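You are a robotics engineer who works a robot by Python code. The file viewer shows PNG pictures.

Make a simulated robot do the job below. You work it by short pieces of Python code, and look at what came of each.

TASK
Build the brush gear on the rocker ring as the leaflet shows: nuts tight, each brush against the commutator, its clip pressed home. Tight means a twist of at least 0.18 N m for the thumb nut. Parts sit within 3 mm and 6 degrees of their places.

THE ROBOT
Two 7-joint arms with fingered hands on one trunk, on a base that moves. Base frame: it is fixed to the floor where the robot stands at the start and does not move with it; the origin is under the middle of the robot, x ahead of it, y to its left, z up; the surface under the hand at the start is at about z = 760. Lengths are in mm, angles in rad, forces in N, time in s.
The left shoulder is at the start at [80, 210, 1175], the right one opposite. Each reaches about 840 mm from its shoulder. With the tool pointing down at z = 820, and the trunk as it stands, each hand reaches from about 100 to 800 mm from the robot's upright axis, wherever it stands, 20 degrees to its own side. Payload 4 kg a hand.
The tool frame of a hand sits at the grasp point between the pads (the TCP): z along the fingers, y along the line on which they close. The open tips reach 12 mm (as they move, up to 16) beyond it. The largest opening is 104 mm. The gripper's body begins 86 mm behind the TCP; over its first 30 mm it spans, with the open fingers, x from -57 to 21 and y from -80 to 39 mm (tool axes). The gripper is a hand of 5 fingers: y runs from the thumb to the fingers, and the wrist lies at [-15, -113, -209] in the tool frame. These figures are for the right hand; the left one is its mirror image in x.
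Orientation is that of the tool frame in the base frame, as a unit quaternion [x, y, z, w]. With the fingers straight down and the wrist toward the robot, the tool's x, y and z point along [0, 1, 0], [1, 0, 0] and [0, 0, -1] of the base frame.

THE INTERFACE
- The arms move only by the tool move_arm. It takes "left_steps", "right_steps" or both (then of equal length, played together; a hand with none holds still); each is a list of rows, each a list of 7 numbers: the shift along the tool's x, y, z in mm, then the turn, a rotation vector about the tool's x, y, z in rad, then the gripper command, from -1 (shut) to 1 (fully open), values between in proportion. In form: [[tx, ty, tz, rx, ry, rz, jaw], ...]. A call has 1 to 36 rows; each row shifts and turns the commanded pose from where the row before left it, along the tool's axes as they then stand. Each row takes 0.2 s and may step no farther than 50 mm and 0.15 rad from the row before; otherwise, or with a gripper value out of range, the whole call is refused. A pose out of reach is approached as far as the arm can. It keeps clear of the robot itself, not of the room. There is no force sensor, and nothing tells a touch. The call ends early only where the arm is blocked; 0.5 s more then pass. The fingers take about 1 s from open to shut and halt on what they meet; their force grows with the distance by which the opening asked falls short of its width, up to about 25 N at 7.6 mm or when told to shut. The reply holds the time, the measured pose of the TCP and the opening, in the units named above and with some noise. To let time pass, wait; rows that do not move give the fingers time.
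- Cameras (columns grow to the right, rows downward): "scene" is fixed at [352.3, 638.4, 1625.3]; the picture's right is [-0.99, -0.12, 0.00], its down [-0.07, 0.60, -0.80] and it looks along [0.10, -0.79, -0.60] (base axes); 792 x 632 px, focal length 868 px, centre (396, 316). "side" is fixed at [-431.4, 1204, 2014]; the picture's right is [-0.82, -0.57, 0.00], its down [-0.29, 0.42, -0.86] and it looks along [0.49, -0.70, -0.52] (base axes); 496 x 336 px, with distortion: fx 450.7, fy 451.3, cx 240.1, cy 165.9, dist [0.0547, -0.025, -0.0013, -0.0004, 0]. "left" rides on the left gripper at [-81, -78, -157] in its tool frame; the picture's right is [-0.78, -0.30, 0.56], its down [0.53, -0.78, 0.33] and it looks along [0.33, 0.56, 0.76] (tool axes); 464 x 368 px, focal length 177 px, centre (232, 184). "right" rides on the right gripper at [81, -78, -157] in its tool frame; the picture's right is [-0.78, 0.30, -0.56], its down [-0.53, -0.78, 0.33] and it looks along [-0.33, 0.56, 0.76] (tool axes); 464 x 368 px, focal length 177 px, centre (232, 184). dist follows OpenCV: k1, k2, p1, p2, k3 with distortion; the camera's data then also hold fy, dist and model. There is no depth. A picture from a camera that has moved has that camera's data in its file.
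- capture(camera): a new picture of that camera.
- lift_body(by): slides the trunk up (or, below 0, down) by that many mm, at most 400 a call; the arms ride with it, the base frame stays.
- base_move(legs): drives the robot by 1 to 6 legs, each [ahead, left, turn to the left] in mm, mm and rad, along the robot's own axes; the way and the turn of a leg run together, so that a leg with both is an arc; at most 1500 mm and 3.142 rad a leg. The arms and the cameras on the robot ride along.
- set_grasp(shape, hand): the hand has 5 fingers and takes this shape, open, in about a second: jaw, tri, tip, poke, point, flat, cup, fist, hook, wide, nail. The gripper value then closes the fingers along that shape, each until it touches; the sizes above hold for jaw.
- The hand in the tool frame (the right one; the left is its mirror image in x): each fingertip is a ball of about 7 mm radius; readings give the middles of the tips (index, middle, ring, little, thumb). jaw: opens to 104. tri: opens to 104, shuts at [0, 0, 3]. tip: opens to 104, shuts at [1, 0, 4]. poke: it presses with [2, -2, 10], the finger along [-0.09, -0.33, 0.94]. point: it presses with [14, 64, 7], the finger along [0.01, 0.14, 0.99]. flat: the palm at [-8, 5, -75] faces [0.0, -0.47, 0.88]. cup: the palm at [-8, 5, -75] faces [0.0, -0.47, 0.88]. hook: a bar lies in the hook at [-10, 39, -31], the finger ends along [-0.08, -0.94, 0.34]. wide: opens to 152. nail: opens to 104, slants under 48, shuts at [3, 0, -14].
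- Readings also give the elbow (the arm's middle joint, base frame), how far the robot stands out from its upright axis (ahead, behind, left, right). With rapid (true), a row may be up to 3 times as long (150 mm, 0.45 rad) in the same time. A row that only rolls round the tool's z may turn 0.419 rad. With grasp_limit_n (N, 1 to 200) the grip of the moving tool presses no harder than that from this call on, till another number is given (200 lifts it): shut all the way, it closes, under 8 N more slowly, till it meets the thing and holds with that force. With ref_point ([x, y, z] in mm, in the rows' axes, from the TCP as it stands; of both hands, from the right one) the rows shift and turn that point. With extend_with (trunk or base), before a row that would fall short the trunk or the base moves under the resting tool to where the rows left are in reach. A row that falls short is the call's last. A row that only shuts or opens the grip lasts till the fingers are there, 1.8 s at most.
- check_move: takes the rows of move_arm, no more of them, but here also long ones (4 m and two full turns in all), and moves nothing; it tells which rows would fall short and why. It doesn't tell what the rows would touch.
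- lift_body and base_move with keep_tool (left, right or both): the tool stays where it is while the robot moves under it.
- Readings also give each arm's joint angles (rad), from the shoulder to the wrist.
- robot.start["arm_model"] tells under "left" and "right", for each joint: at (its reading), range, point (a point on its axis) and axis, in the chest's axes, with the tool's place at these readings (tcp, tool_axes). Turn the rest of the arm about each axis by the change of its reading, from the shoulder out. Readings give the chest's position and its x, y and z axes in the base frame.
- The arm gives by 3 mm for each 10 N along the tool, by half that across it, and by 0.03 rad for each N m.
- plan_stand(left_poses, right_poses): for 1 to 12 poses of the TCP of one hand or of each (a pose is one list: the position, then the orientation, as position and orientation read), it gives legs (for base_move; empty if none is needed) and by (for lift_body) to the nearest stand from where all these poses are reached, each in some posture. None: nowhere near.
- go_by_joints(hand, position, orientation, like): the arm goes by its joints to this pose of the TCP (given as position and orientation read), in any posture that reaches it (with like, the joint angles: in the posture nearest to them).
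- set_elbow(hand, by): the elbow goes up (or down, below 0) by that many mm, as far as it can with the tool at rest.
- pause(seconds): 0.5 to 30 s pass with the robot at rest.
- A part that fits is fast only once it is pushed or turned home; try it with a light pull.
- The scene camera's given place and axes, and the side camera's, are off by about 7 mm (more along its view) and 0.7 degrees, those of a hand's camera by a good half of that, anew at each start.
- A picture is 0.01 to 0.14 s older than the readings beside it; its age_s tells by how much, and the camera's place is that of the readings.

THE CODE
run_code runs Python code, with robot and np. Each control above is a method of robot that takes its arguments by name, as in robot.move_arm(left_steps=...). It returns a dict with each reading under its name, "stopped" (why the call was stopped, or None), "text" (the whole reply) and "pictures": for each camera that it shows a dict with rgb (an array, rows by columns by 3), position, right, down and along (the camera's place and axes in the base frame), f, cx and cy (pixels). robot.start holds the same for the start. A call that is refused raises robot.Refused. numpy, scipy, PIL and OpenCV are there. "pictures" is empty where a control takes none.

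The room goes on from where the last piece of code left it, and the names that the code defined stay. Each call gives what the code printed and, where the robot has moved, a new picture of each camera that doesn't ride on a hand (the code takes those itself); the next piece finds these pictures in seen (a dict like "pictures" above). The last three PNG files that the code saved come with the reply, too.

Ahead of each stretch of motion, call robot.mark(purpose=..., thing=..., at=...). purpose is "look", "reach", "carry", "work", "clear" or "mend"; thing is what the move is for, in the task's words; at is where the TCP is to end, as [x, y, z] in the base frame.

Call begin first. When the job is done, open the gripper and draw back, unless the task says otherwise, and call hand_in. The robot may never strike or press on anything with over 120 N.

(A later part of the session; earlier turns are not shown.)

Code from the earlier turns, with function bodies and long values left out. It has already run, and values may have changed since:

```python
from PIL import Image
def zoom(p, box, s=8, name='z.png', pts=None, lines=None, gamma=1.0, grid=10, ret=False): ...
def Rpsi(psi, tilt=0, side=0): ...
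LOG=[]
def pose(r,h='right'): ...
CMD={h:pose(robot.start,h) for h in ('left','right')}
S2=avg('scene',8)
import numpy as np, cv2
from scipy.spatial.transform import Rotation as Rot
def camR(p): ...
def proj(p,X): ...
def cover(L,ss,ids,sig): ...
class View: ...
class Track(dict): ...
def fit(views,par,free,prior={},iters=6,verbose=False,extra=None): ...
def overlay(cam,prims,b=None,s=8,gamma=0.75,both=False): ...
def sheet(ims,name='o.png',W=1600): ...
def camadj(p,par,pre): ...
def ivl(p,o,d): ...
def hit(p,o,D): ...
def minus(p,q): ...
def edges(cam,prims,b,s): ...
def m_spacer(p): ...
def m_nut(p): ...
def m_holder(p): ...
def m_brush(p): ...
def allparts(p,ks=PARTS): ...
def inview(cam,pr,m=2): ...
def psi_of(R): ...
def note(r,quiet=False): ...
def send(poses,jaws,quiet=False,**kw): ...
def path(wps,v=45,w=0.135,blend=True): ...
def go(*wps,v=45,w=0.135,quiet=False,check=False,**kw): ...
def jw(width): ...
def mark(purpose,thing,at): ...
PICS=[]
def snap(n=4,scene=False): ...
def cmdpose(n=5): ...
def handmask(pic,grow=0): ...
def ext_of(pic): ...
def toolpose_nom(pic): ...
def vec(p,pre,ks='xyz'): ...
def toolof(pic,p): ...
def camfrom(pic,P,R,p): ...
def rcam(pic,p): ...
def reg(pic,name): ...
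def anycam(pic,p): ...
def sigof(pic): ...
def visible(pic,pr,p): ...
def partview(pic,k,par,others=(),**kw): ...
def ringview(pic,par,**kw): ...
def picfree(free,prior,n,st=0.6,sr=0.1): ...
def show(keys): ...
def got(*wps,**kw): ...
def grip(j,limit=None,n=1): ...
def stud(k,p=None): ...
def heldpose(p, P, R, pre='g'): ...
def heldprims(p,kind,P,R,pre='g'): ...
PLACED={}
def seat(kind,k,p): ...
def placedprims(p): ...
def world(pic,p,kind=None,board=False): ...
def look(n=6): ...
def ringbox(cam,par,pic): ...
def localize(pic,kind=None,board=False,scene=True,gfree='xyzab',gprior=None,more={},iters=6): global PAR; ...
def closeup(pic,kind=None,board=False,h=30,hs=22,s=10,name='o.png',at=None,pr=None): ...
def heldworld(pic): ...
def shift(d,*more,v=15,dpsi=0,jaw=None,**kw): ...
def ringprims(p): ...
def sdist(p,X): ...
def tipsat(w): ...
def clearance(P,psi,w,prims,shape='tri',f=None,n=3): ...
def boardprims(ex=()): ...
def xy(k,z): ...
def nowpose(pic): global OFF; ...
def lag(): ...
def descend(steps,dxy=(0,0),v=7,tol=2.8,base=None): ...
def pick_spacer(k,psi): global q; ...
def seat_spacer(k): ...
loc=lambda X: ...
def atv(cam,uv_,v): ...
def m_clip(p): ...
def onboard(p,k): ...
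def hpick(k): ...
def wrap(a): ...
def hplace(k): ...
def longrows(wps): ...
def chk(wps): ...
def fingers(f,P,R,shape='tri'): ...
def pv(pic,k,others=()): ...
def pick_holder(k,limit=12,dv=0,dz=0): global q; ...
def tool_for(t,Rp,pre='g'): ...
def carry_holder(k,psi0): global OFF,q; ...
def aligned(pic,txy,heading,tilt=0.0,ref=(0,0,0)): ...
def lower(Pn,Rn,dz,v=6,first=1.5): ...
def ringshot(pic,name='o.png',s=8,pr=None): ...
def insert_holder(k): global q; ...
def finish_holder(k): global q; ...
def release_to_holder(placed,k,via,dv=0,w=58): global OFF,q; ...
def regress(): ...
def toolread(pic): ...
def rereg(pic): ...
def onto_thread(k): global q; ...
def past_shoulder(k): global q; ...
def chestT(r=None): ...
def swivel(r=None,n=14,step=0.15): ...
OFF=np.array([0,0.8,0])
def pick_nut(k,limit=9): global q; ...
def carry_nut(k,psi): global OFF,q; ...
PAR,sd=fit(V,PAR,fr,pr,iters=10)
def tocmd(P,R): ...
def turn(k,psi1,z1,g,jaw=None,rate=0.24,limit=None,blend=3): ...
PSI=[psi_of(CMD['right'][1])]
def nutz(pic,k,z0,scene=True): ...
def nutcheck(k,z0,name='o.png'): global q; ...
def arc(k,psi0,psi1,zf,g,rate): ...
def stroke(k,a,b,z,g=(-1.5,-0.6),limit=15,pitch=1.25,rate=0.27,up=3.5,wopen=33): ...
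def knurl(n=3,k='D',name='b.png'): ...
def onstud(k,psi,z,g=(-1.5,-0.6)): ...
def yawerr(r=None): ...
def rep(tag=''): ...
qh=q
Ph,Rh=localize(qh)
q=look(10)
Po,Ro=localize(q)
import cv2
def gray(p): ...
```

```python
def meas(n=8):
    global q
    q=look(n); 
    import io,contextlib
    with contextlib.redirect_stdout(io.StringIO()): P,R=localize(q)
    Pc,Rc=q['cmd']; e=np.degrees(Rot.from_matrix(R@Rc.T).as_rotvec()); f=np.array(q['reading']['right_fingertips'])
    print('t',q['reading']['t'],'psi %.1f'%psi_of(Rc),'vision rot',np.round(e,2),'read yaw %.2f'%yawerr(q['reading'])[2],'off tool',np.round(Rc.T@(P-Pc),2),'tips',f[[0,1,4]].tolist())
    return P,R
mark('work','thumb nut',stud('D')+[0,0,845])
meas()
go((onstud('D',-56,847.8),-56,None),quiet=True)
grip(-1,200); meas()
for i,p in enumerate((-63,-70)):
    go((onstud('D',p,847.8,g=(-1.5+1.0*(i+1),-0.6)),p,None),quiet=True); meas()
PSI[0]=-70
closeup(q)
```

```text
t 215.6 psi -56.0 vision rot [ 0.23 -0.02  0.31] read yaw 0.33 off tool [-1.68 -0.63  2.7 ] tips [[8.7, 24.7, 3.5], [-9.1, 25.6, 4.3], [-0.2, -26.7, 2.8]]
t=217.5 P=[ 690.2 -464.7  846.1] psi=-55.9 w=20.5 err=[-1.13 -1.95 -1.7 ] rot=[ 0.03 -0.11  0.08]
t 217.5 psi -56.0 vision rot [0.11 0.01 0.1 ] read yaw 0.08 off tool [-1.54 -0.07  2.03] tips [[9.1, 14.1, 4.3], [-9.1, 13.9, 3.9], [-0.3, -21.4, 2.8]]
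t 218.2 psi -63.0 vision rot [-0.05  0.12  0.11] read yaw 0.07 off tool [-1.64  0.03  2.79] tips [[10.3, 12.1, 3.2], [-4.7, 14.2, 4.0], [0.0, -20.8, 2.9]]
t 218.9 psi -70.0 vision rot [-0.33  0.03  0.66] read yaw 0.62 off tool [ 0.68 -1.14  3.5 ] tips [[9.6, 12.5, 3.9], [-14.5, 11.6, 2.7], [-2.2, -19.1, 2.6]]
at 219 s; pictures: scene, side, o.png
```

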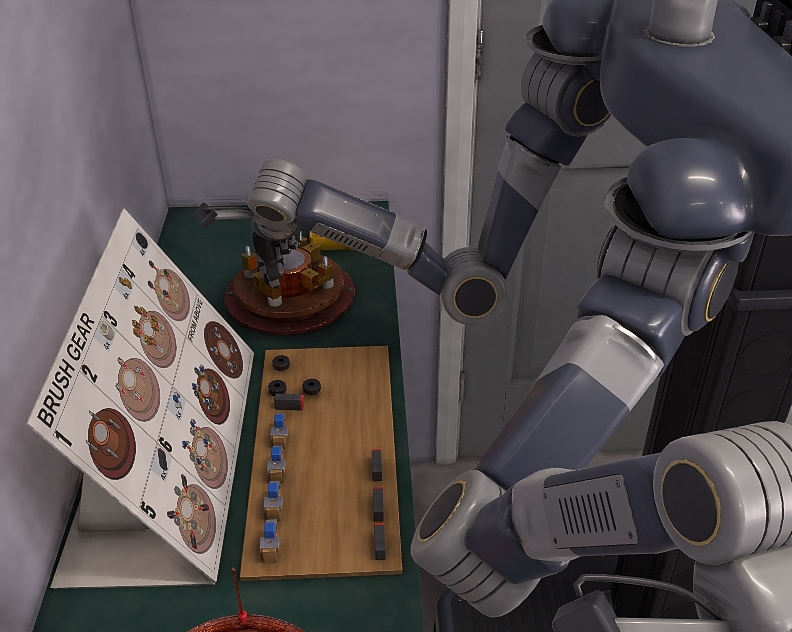

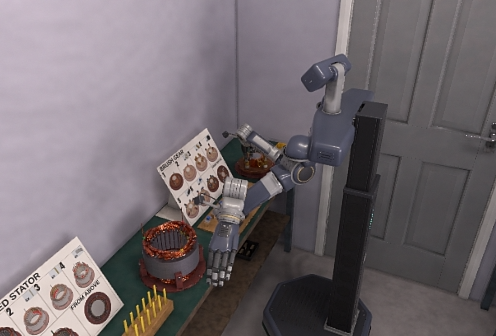

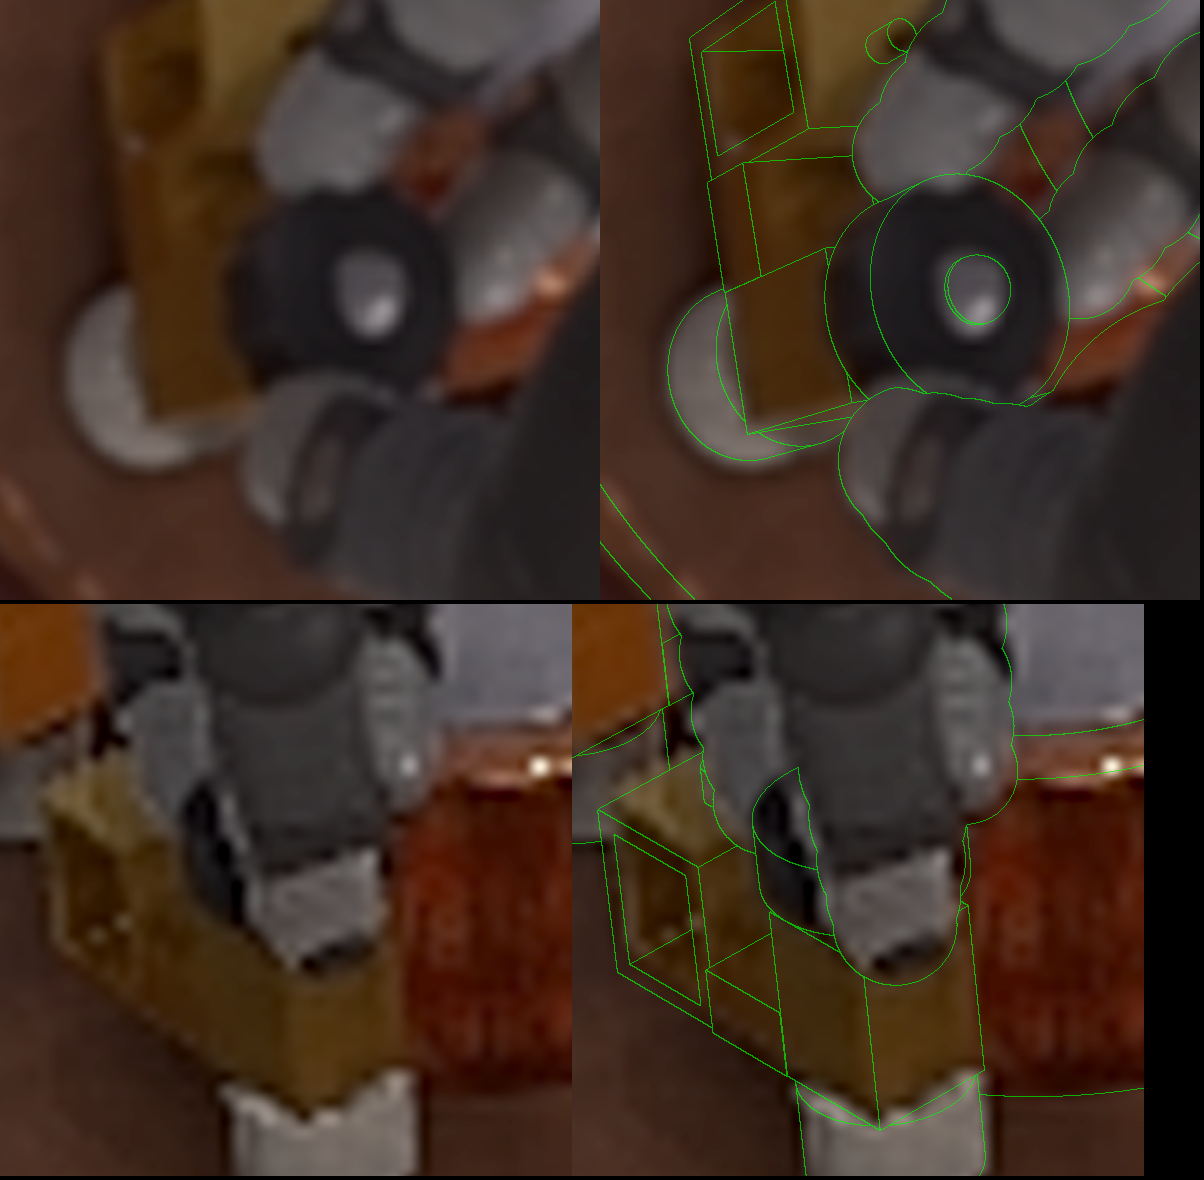

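```python
Pa,Ra=meas(10)
r=robot.pause(seconds=0.5); note(r,True)
Pb,Rb=meas(10)
mark('clear','thumb nut',stud('D')+[0,0,868])
grip(jw(37))
Pc_,Rc_=meas(10)
for P_,R_ in ((Pa,Ra),(Pb,Rb)):
    y=np.degrees(Rot.from_matrix(R_@Rc_.T).as_rotvec()); print(np.round(Rc_.T@(P_-Pc_),2),y,'Nm %.2f'%(np.radians(y[2])/0.03))
closeup(q,at=stud('D')+[10,-10,835],h=36)
```

```text
t 218.9 psi -70.0 vision rot [-0.32  0.02  0.67] read yaw 0.62 off tool [ 0.64 -1.11  3.56] tips [[9.6, 12.5, 3.9], [-14.5, 11.6, 2.7], [-2.2, -19.1, 2.6]]
t 219.4 psi -70.0 vision rot [-0.2   0.25  0.41] read yaw 0.28 off tool [-3.07 -0.28  3.09] tips [[10.8, 14.0, 3.5], [-8.6, 11.7, 3.6], [0.6, -19.8, 3.2]]
t=220.9 P=[ 689.  -464.7  845. ] psi=-69.6 w=37.1 err=[-0.54 -0.65 -2.8 ] rot=[-0.23 -0.04  0.39]
t 220.9 psi -70.0 vision rot [-0.13  0.09  0.45] read yaw 0.39 off tool [-0.96 -1.08  2.79] tips [[7.9, 23.7, 4.0], [-8.5, 25.9, 4.0], [0.1, -27.2, 3.1]]
[ 1.6  -0.02  0.77] [-0.19 -0.07  0.21] Nm 0.12
[-2.12  0.79  0.31] [-0.07  0.16 -0.04] Nm -0.03
at 221 s; pictures: scene, side, o.png
```

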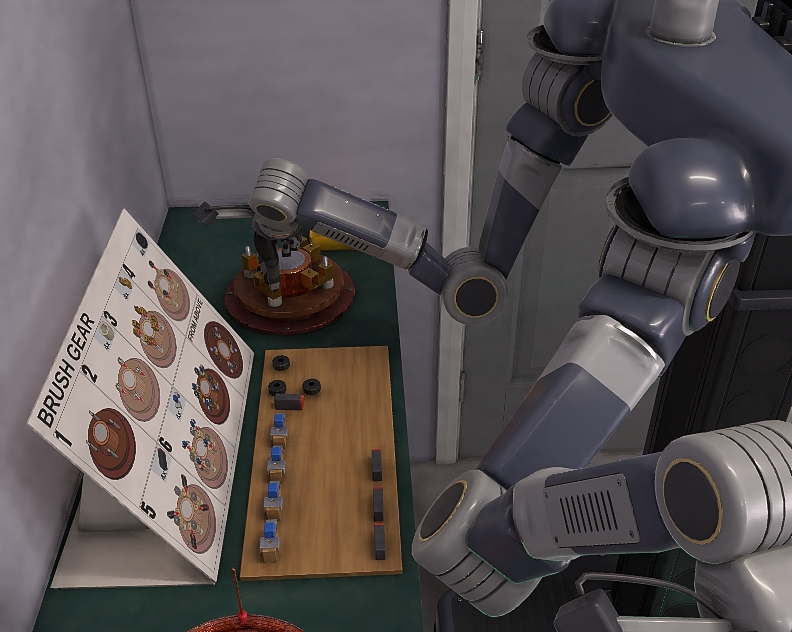

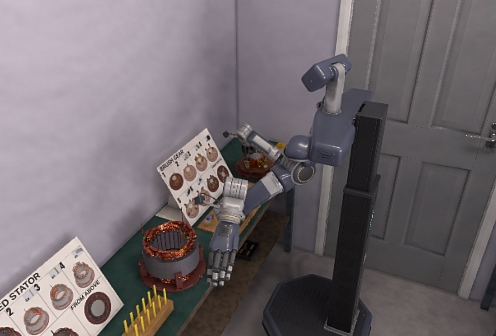

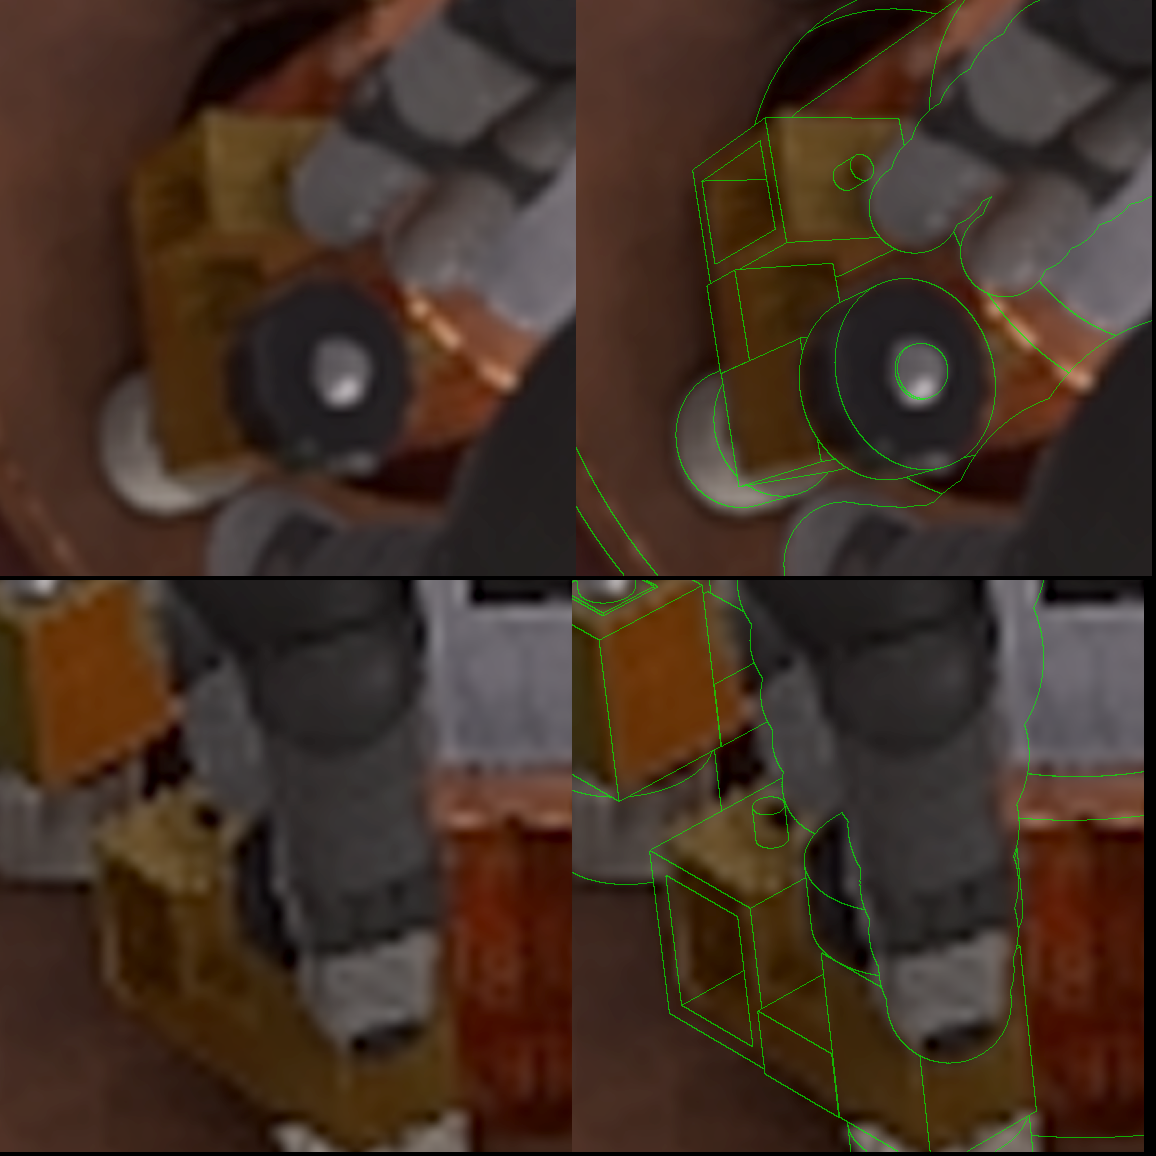

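```python
for r in LOG[-28:]:
    f=np.array(r['right_fingertips']); P,R=pose(r); print(r['t'], r['right_width'], P, round(psi_of(R),2), f[[0,1,4]].tolist(), 'nut in tool',np.round((R.T@(stud('D')-P-[0.,1.6,0]))[:2],1))
print(robot.start.keys())
print([ (x['name'],x['reading']['t']) for x in PICS if 'name' in x][-20:])
```

```text
139.1 21.1 [ 600.1 -355.9  781.5] 110.28 [[9.2, 12.8, 4.7], [-9.2, 17.9, 3.9], [-0.4, -23.1, 3.1]] nut in tool [ -49.5 -130.7]
141.3 18.5 [ 685.6 -461.4  865.3] 110.28 [[9.2, 12.8, 4.7], [-8.8, 16.4, 3.7], [0.1, -19.8, 3.6]] nut in tool [-5.9 -3.7]
142.3 18.5 [ 688.6 -463.2  859.9] 110.28 [[9.2, 12.8, 4.7], [-8.8, 16.4, 3.7], [0.1, -19.8, 3.6]] nut in tool [-3.7 -0.9]
142.8 18.5 [ 688.3 -463.8  855.7] 110.28 [[9.2, 12.8, 4.7], [-8.8, 16.4, 3.7], [0.1, -19.8, 3.6]] nut in tool [-4.5  1.2]
143.5 18.7 [ 688.4 -462.2  849.7] 110.28 [[9.2, 12.8, 4.7], [-8.8, 16.4, 3.7], [0.1, -19.8, 3.6]] nut in tool [-3.5 -1.9]
144.1 19.3 [ 686.6 -464.3  847.8] 110.28 [[9.2, 12.8, 4.7], [-8.7, 14.8, 3.2], [0.1, -19.8, 3.6]] nut in tool [-4.2 -0.3]
146.7 17.8 [ 688.7 -460.2  847.8] 10.14 [[7.8, 12.7, 4.1], [-10.1, 15.6, 2.2], [-1.3, -19.4, 2.6]] nut in tool [-1.7 -3.8]
149.8 17.6 [ 691.6 -465.4  846.4] -104.93 [[7.8, 12.7, 4.1], [-10.1, 15.4, 3.0], [-0.3, -18.4, 3.2]] nut in tool [-4.5  0.6]
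159.2 19.0 [ 691.6 -464.7  846.3] -99.98 [[8.8, 12.5, 4.1], [-9.7, 15.9, 2.8], [0.4, -17.7, 2.2]] nut in tool [-1.5 -6. ]
159.9 18.9 [ 693.7 -464.7  847.7] -100.21 [[8.8, 12.5, 4.1], [-9.7, 15.9, 2.8], [1.4, -19.0, 2.6]] nut in tool [-1.8 -4.1]
168.9 18.5 [ 691.4 -463.3  848. ] -95.16 [[8.6, 12.9, 3.7], [-9.4, 17.1, 3.0], [1.8, -18.2, 2.5]] nut in tool [-4.2 -1.3]
177.7 18.0 [ 692.  -465.7  849.1] -95.04 [[9.8, 11.9, 2.9], [-9.9, 15.5, 3.1], [-0.5, -19.0, 3.3]] nut in tool [-6.5 -0.2]
186.8 19.6 [ 692.  -465.   847.8] -99.98 [[9.4, 13.5, 2.2], [-9.8, 17.3, 2.6], [0.9, -16.7, 2.8]] nut in tool [-8.6 -4. ]
196.0 17.4 [ 693.  -465.6  846.8] -99.87 [[7.6, 11.5, 3.3], [-8.7, 16.3, 4.1], [-0.6, -18.8, 3.4]] nut in tool [-9.8 -6.1]
205.4 2.7 [ 696.7 -472.   847.8] -100.1 [[11.2, 5.7, 4.3], [-10.4, 10.0, 4.3], [10.7, 2.0, -2.3]] nut in tool [-28.   -8.9]
206.8 0.2 [ 692.1 -468.8  862.9] -99.76 [[11.3, 2.0, 2.9], [-6.9, 2.8, 2.0], [3.0, 5.1, -1.7]] nut in tool [-5.7 -4.7]
208.0 34.0 [ 692.6 -467.2  862.2] -99.76 [[9.3, 24.3, 4.2], [-8.9, 24.1, 3.5], [0.6, -24.8, 2.8]] nut in tool [-4.3 -4.9]
210.7 34.3 [ 688.7 -463.8  844.1] -39.95 [[9.3, 24.3, 4.2], [-8.9, 24.1, 3.5], [0.6, -24.8, 2.8]] nut in tool [ 0.4 -3.8]
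212.4 18.9 [ 688.6 -463.7  843.8] -39.95 [[9.1, 14.4, 3.8], [-9.2, 15.1, 4.7], [-0.4, -18.8, 3.0]] nut in tool [ 0.4 -3.7]
213.3 18.0 [ 689.  -463.3  843.7] -47.29 [[9.5, 13.5, 4.6], [-9.2, 15.1, 4.7], [-2.7, -19.0, 3.1]] nut in tool [ 1.8 -4.7]
214.1 16.5 [ 691.4 -464.   843.6] -55.45 [[8.9, 12.2, 4.0], [-9.3, 14.8, 4.0], [-3.9, -19.4, 3.3]] nut in tool [-3.3 -2.4]
215.6 36.5 [ 690.7 -463.6  844. ] -55.67 [[8.7, 24.7, 3.5], [-9.1, 25.6, 4.3], [-0.2, -26.7, 2.8]] nut in tool [-2.9 -1.6]
216.2 36.8 [ 690.2 -463.5  844.8] -55.67 [[7.8, 26.0, 4.3], [-9.1, 25.6, 4.3], [-0.2, -26.7, 2.8]] nut in tool [-0.4 -2.4]
217.5 20.5 [ 690.2 -464.7  846.1] -55.92 [[9.1, 14.1, 4.3], [-9.1, 13.9, 3.9], [-0.3, -21.4, 2.8]] nut in tool [-1.9 -2.3]
218.2 14.9 [ 689.7 -466.   846.1] -62.93 [[10.3, 12.1, 3.2], [-4.7, 14.2, 4.0], [0.0, -20.8, 2.9]] nut in tool [ 2.6 -3.9]
218.9 15.0 [ 691.2 -465.   845.3] -69.38 [[9.6, 12.5, 3.9], [-14.5, 11.6, 2.7], [-2.2, -19.1, 2.6]] nut in tool [-0.3 -8.9]
219.4 13.6 [ 688.  -465.8  846.1] -69.72 [[10.8, 14.0, 3.5], [-8.6, 11.7, 3.6], [0.6, -19.8, 3.2]] nut in tool [ 4.  -4.9]
220.9 37.1 [ 689.  -464.7  845. ] -69.61 [[7.9, 23.7, 4.0], [-8.5, 25.9, 4.0], [0.1, -27.2, 3.1]] nut in tool [ 1.  -4.6]
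dict_keys(['stopped', 'text', 't', 'left_position', 'left_orientation', 'left_width', 'left_shape', 'left_fingertips', 'left_joint angles', 'left_elbow', 'right_position', 'right_orientation', 'right_width', 'right_shape', 'right_fingertips', 'right_joint angles', 'right_elbow', 'trunk travel left (down, up)', 'robot x, y, heading', 'stands out', 'chest position', 'chest axes', 'pictures', 'arm_model'])
[('q57', 149.8), ('q58', 159.2), ('q59', 159.2), ('q60', 159.9), ('q61', 168.9), ('q62', 177.7), ('q63', 186.8), ('q64', 196.0), ('q65', 205.4), ('q66', 208.0), ('q67', 208.0), ('q68', 214.1), ('q69', 215.6), ('q70', 215.6), ('q71', 217.5), ('q72', 218.2), ('q73', 218.9), ('q74', 218.9), ('q75', 219.4), ('q76', 220.9)]
at 221 s; pictures: none, as the robot has not moved
```

```python
byname={x['name']:x for x in PICS if 'name' in x}
from scipy.ndimage import map_coordinates
def unwrap(cam,img,c,z,rs=np.linspace(6,18,49),n=360):
    a=np.radians(np.arange(n)*360/n); X=np.array([[[c[0]+r*np.cos(t),c[1]+r*np.sin(t),z] for t in a] for r in rs])
    uv=np.array([proj(cam,x) for x in X.reshape(-1,3)]).reshape(len(rs),n,2)
    return np.stack([map_coordinates(np.asarray(img,float)[...,i],[uv[...,1]-.5,uv[...,0]-.5],order=3) for i in range(3)],-1)
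ims=[]
for n in ('q66','q67','q70','q76'):
    x=byname[n]; u=unwrap(rcam(x,PAR),x['rgb'],stud('D'),846.2)
    ims.append(cv2.resize((255*np.clip(u/160,0,1)**.6).astype(np.uint8),None,fx=4,fy=4,interpolation=cv2.INTER_CUBIC))
sheet(ims,'b.png',W=1500)
c=proj(anycam(S2,PAR),xy('N3',778)).astype(int)
sheet([zoom(q['scene'],(c[0]-20,c[1]-14,c[0]+50,c[1]+50),14,ret=True,gamma=.5,grid=0)]+[zoom(byname[n],tuple((np.r_[proj(rcam(byname[n],PAR),stud('D')+[0,0,843])]*1).astype(int)-18)+tuple(proj(rcam(byname[n],PAR),stud('D')+[0,0,843]).astype(int)+18),12,ret=True,gamma=.45,grid=0) for n in ('q67','q70','q76')],'o.png',W=1500)
```

```text
at 221 s; pictures: b.png, o.png
```

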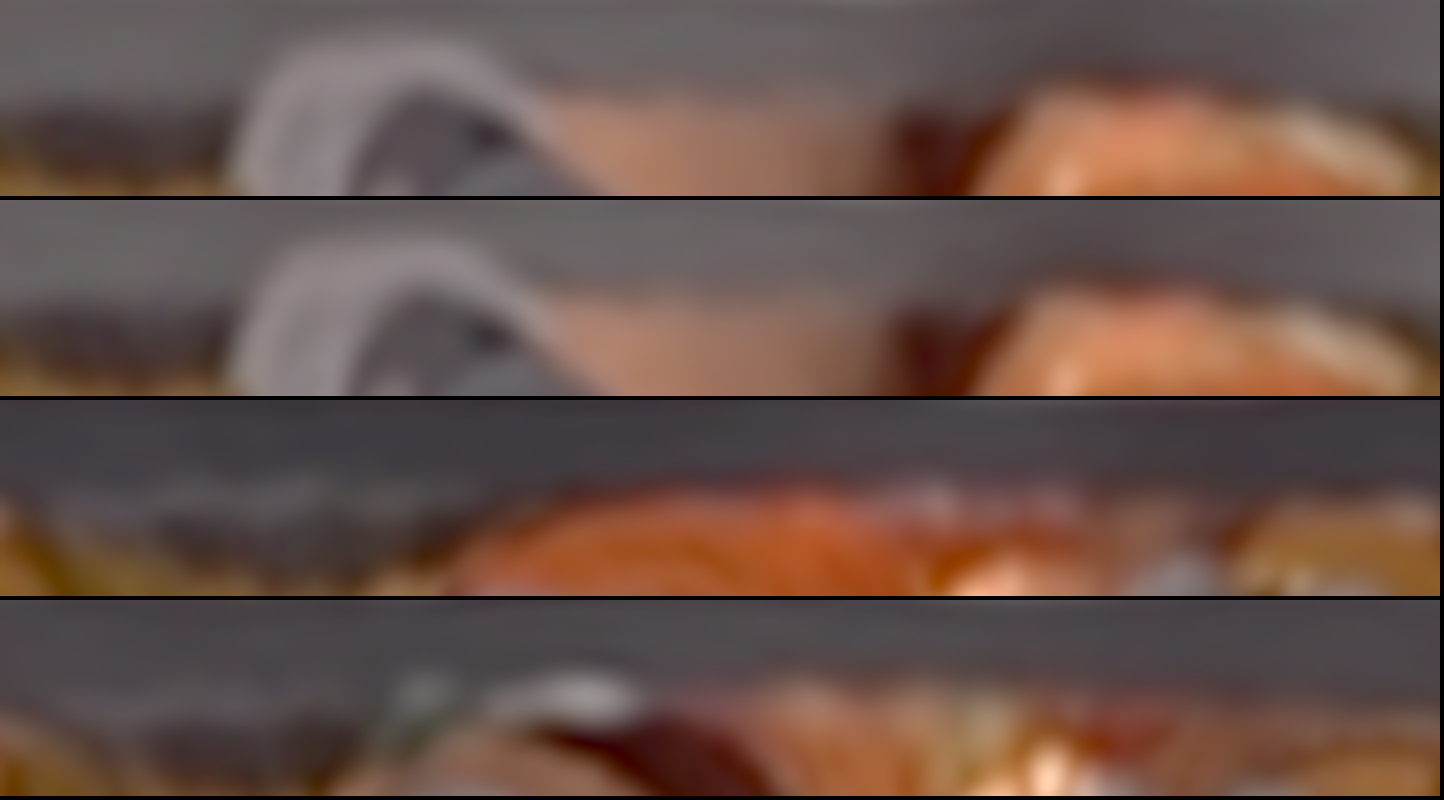

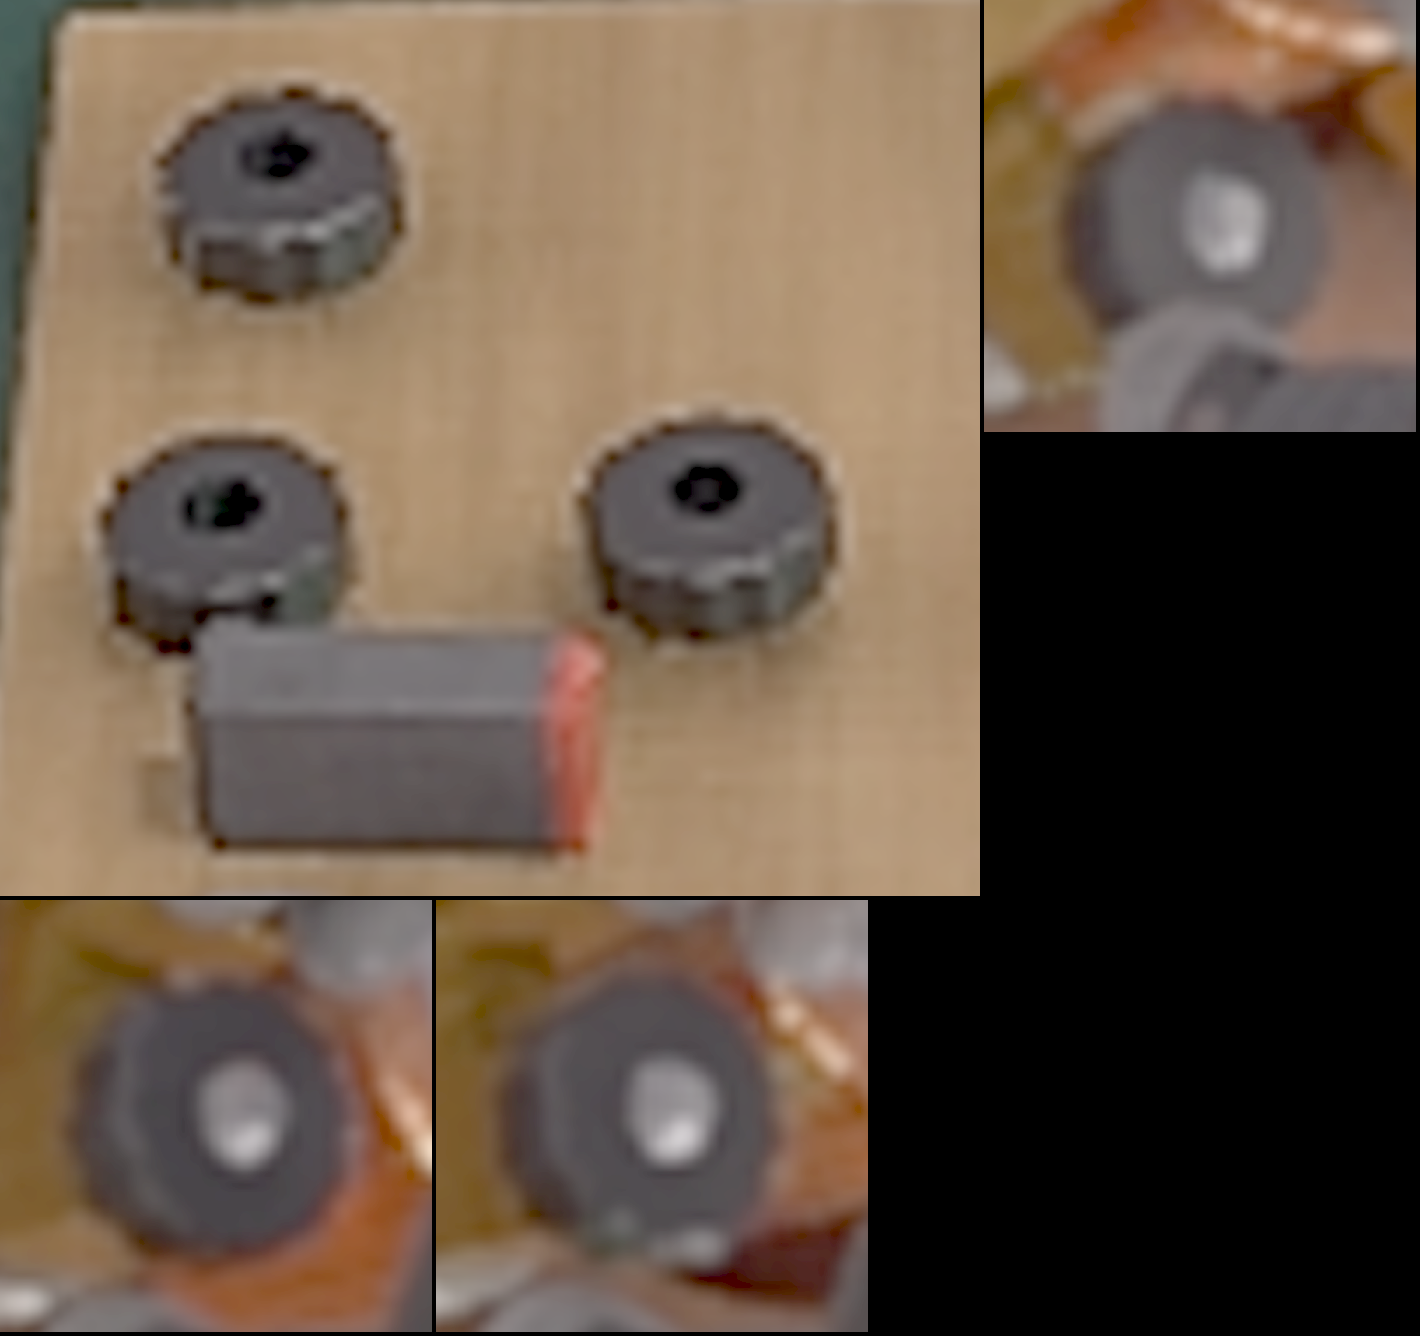

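```python
def reach_nut(k,psi,zup=868):
    global q,OFF
    P0,R0_=CMD['right']; psi0=psi_of(R0_); OFF=np.array([0.3,1.7,-0.7]); P=P0+OFF
    T=xy(k,793.6); mark('reach','thumb nut',xy(k,782.6))
    up=np.array([P[0],P[1],zup]); m=(up+T)/2; m[2]=872; m[1]=max(m[1],-405)
    d=psi-psi0
    got((up,psi0+np.clip(d,-15,15),jw(37),12),(m,psi0+0.6*d,None,40),(T+[0,0,22],psi,None,40),(T,psi,None,11),check=True)
    q=look(6); return localize(q,board=True)
reach_nut('N3',40)
closeup(q,board=True)
c=proj(anycam(S2,PAR),stud('D')+[0,0,840]).astype(int)
sheet([zoom(x['scene'],(c[0]-14,c[1]-14,c[0]+14,c[1]+14),16,ret=True,gamma=.5,grid=5) for x in (byname['q66'],byname['q67'],q)],'b.png')
```

```text
t=225.4 P=[ 650.2 -336.9  791.2] psi=40.2 w=37.8 err=[ 0.65 -2.55 -3.1 ] rot=[-0.01  0.26  0.2 ]
tool [ 650.3  -336.    791.46] -reading [0.1  0.9  0.26] -cmd [ 0.75 -1.65 -2.84] rot-cmd [-0.01  0.07  0.19]
at 225 s; pictures: scene, side, o.png, b.png
```

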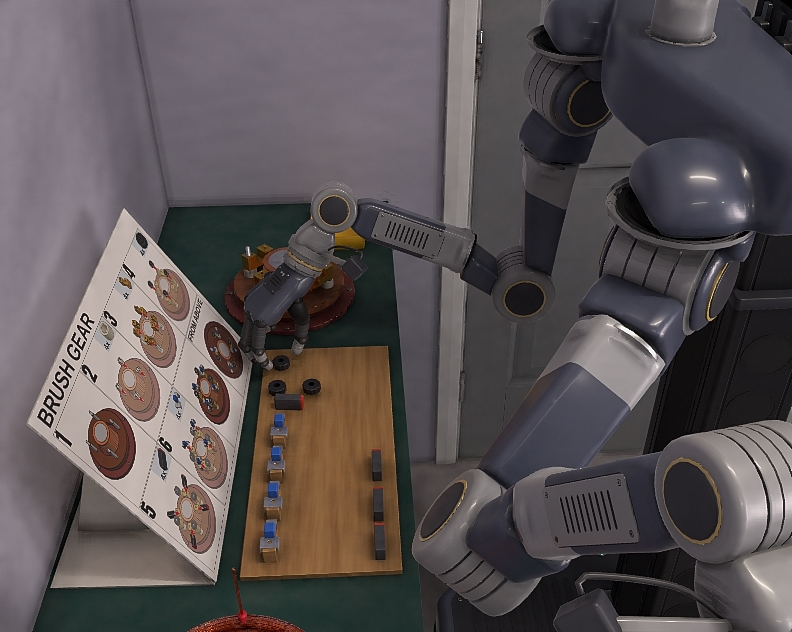

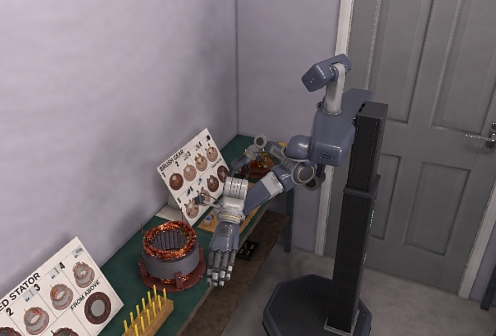

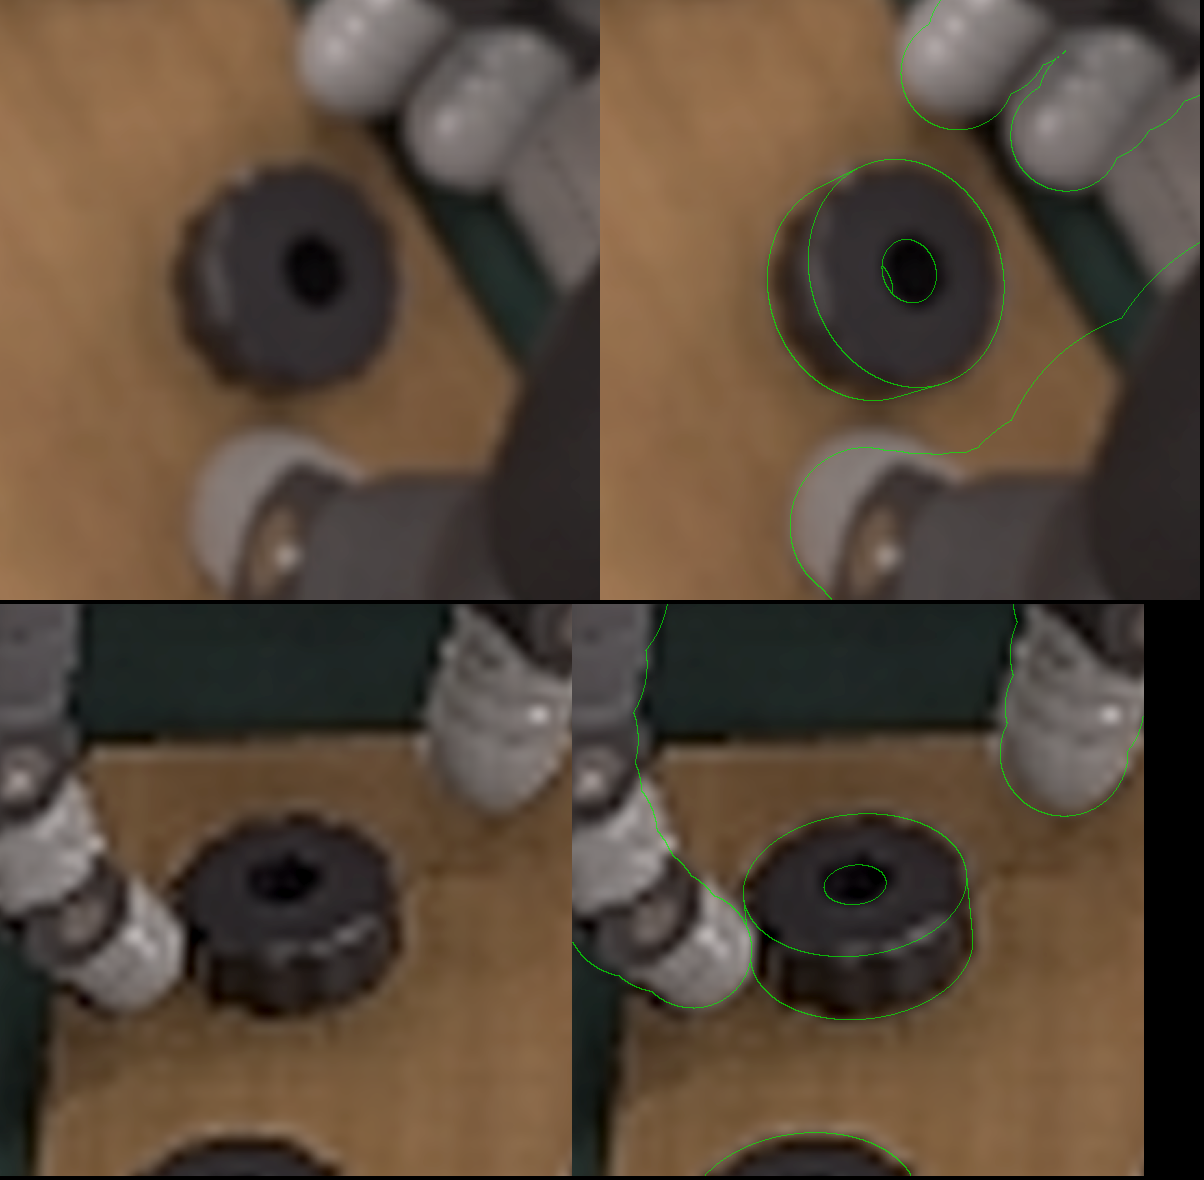

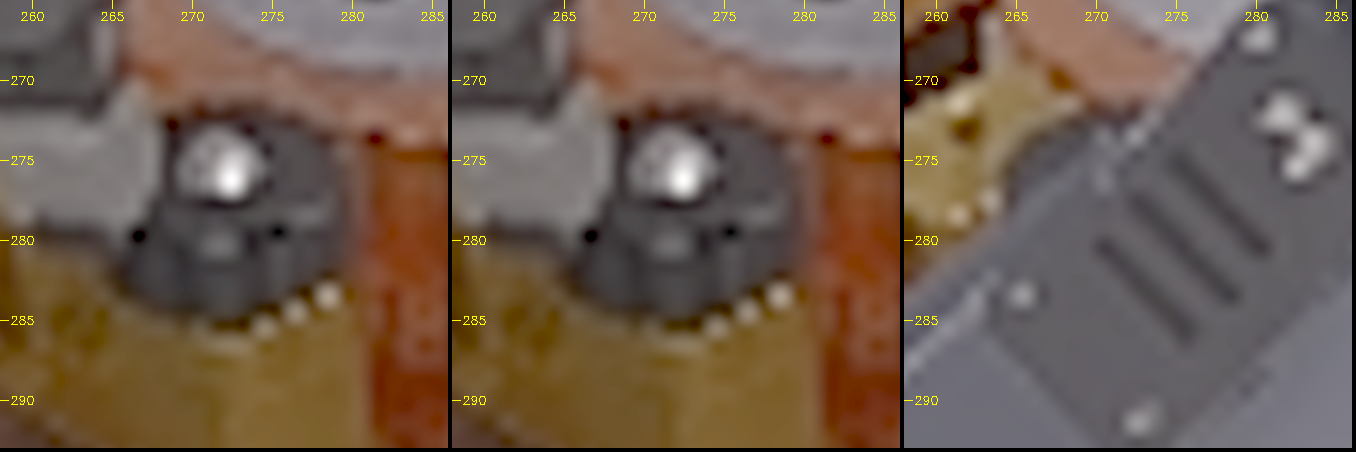

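```python
pick_nut('N3')
closeup(q,'N',board=True)
```

```text
t=226.1 P=[ 649.2 -333.8  783.7] psi=40.2 w=37.8 err=[ 0.42 -3.18 -1.34] rot=[-0.01  0.26  0.2 ]
t=227.4 P=[ 649.1 -333.6  784.2] psi=40.2 w=19.4 err=[ 0.32 -2.98 -0.84] rot=[-0.01  0.26  0.2 ]
[[8.6, 13.3, 3.5], [-7.7, 16.3, 4.9], [-24.5, -7.5, -55.7], [-37.0, -8.7, -62.4], [0.3, -21.0, 2.8]]
tool [ 648.74 -332.65  784.25] -reading [-0.36  0.95  0.05] -cmd [-0.04 -2.03 -0.79] rot-cmd [0.01 0.11 0.2 ]
expected [-0.73  0.87 13.51]
tool [ 648.79 -332.59  784.13] -reading [-0.31  1.01 -0.07] -cmd [ 0.01 -1.97 -0.91] rot-cmd [0.03 0.16 0.22]
held in tool [-1.29 -1.17 13.51] [0 0 0] world [ 648.69 -334.33  770.61] up [ 0.16 -0.03] u-heading 40.2
at 227 s; pictures: scene, side, o.png
```

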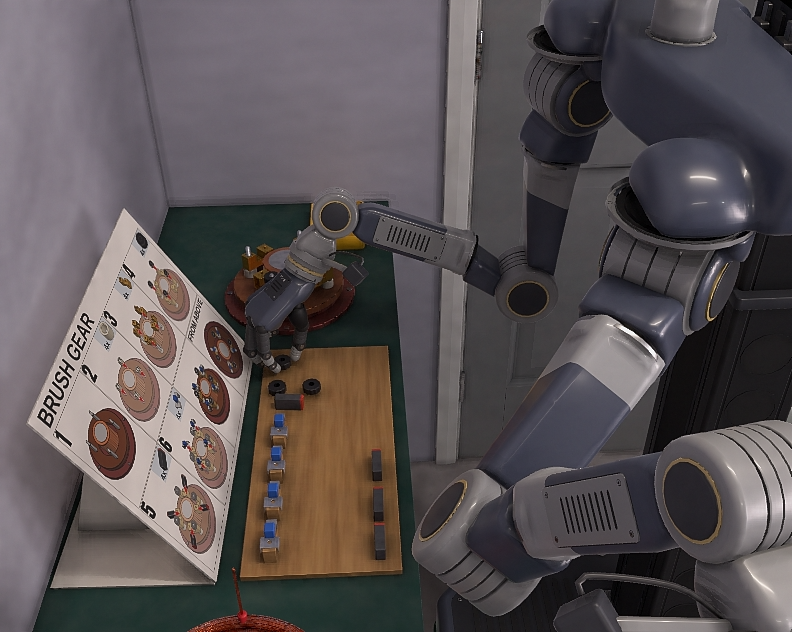

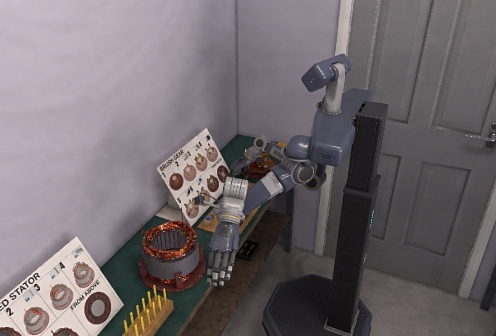

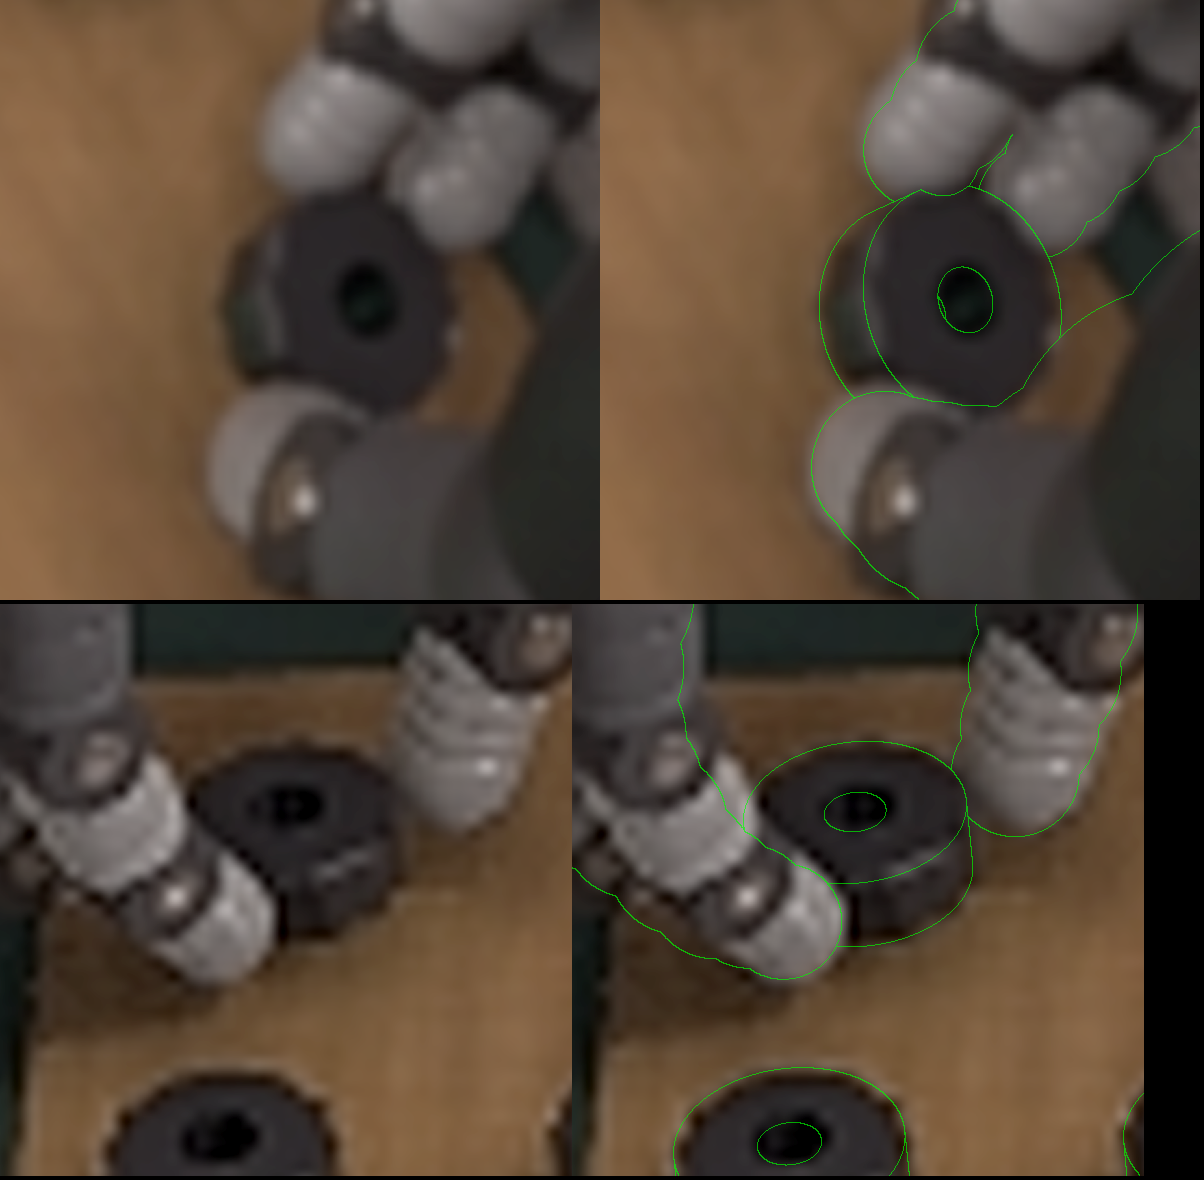

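```python
carry_nut('A',110)
localize(q,'N',scene=False,gfree='xyzab',gprior=dict(z=1.5))
closeup(q,'N')
c=proj(anycam(S2,PAR),stud('D')+[0,0,840]).astype(int)
sheet([zoom(x['scene'],(c[0]-14,c[1]-14,c[0]+14,c[1]+14),16,ret=True,gamma=.5,grid=5) for x in (byname['q66'],byname['q67'],q)],'b.png')
```

```text
t=230.8 P=[ 748.2 -539.2  865.6] psi=109.9 w=20.4 err=[ 2.3  -2.1  -2.51] rot=[-0.13  0.09 -0.08]
[[7.2, 14.1, 4.0], [-8.5, 16.4, 3.1], [-25.2, -5.1, -66.1], [-36.8, -4.6, -71.3], [-0.5, -18.9, 2.8]] [0.52, 1.192, -0.164, 0.419, 0.703, -1.963, -2.084]
tool [ 748.33 -537.57  866.05] -reading [0.13 1.63 0.45] -cmd [ 2.43 -0.47 -2.06] rot-cmd [ 0.08 -0.15  0.21]
held in tool [-1.77 -0.36 13.32] [0.51 1.12 0.  ] world [ 750.15 -537.28  852.74] up [-0.06  1.14] u-heading 110.2
at 231 s; pictures: scene, side, o.png, b.png
```

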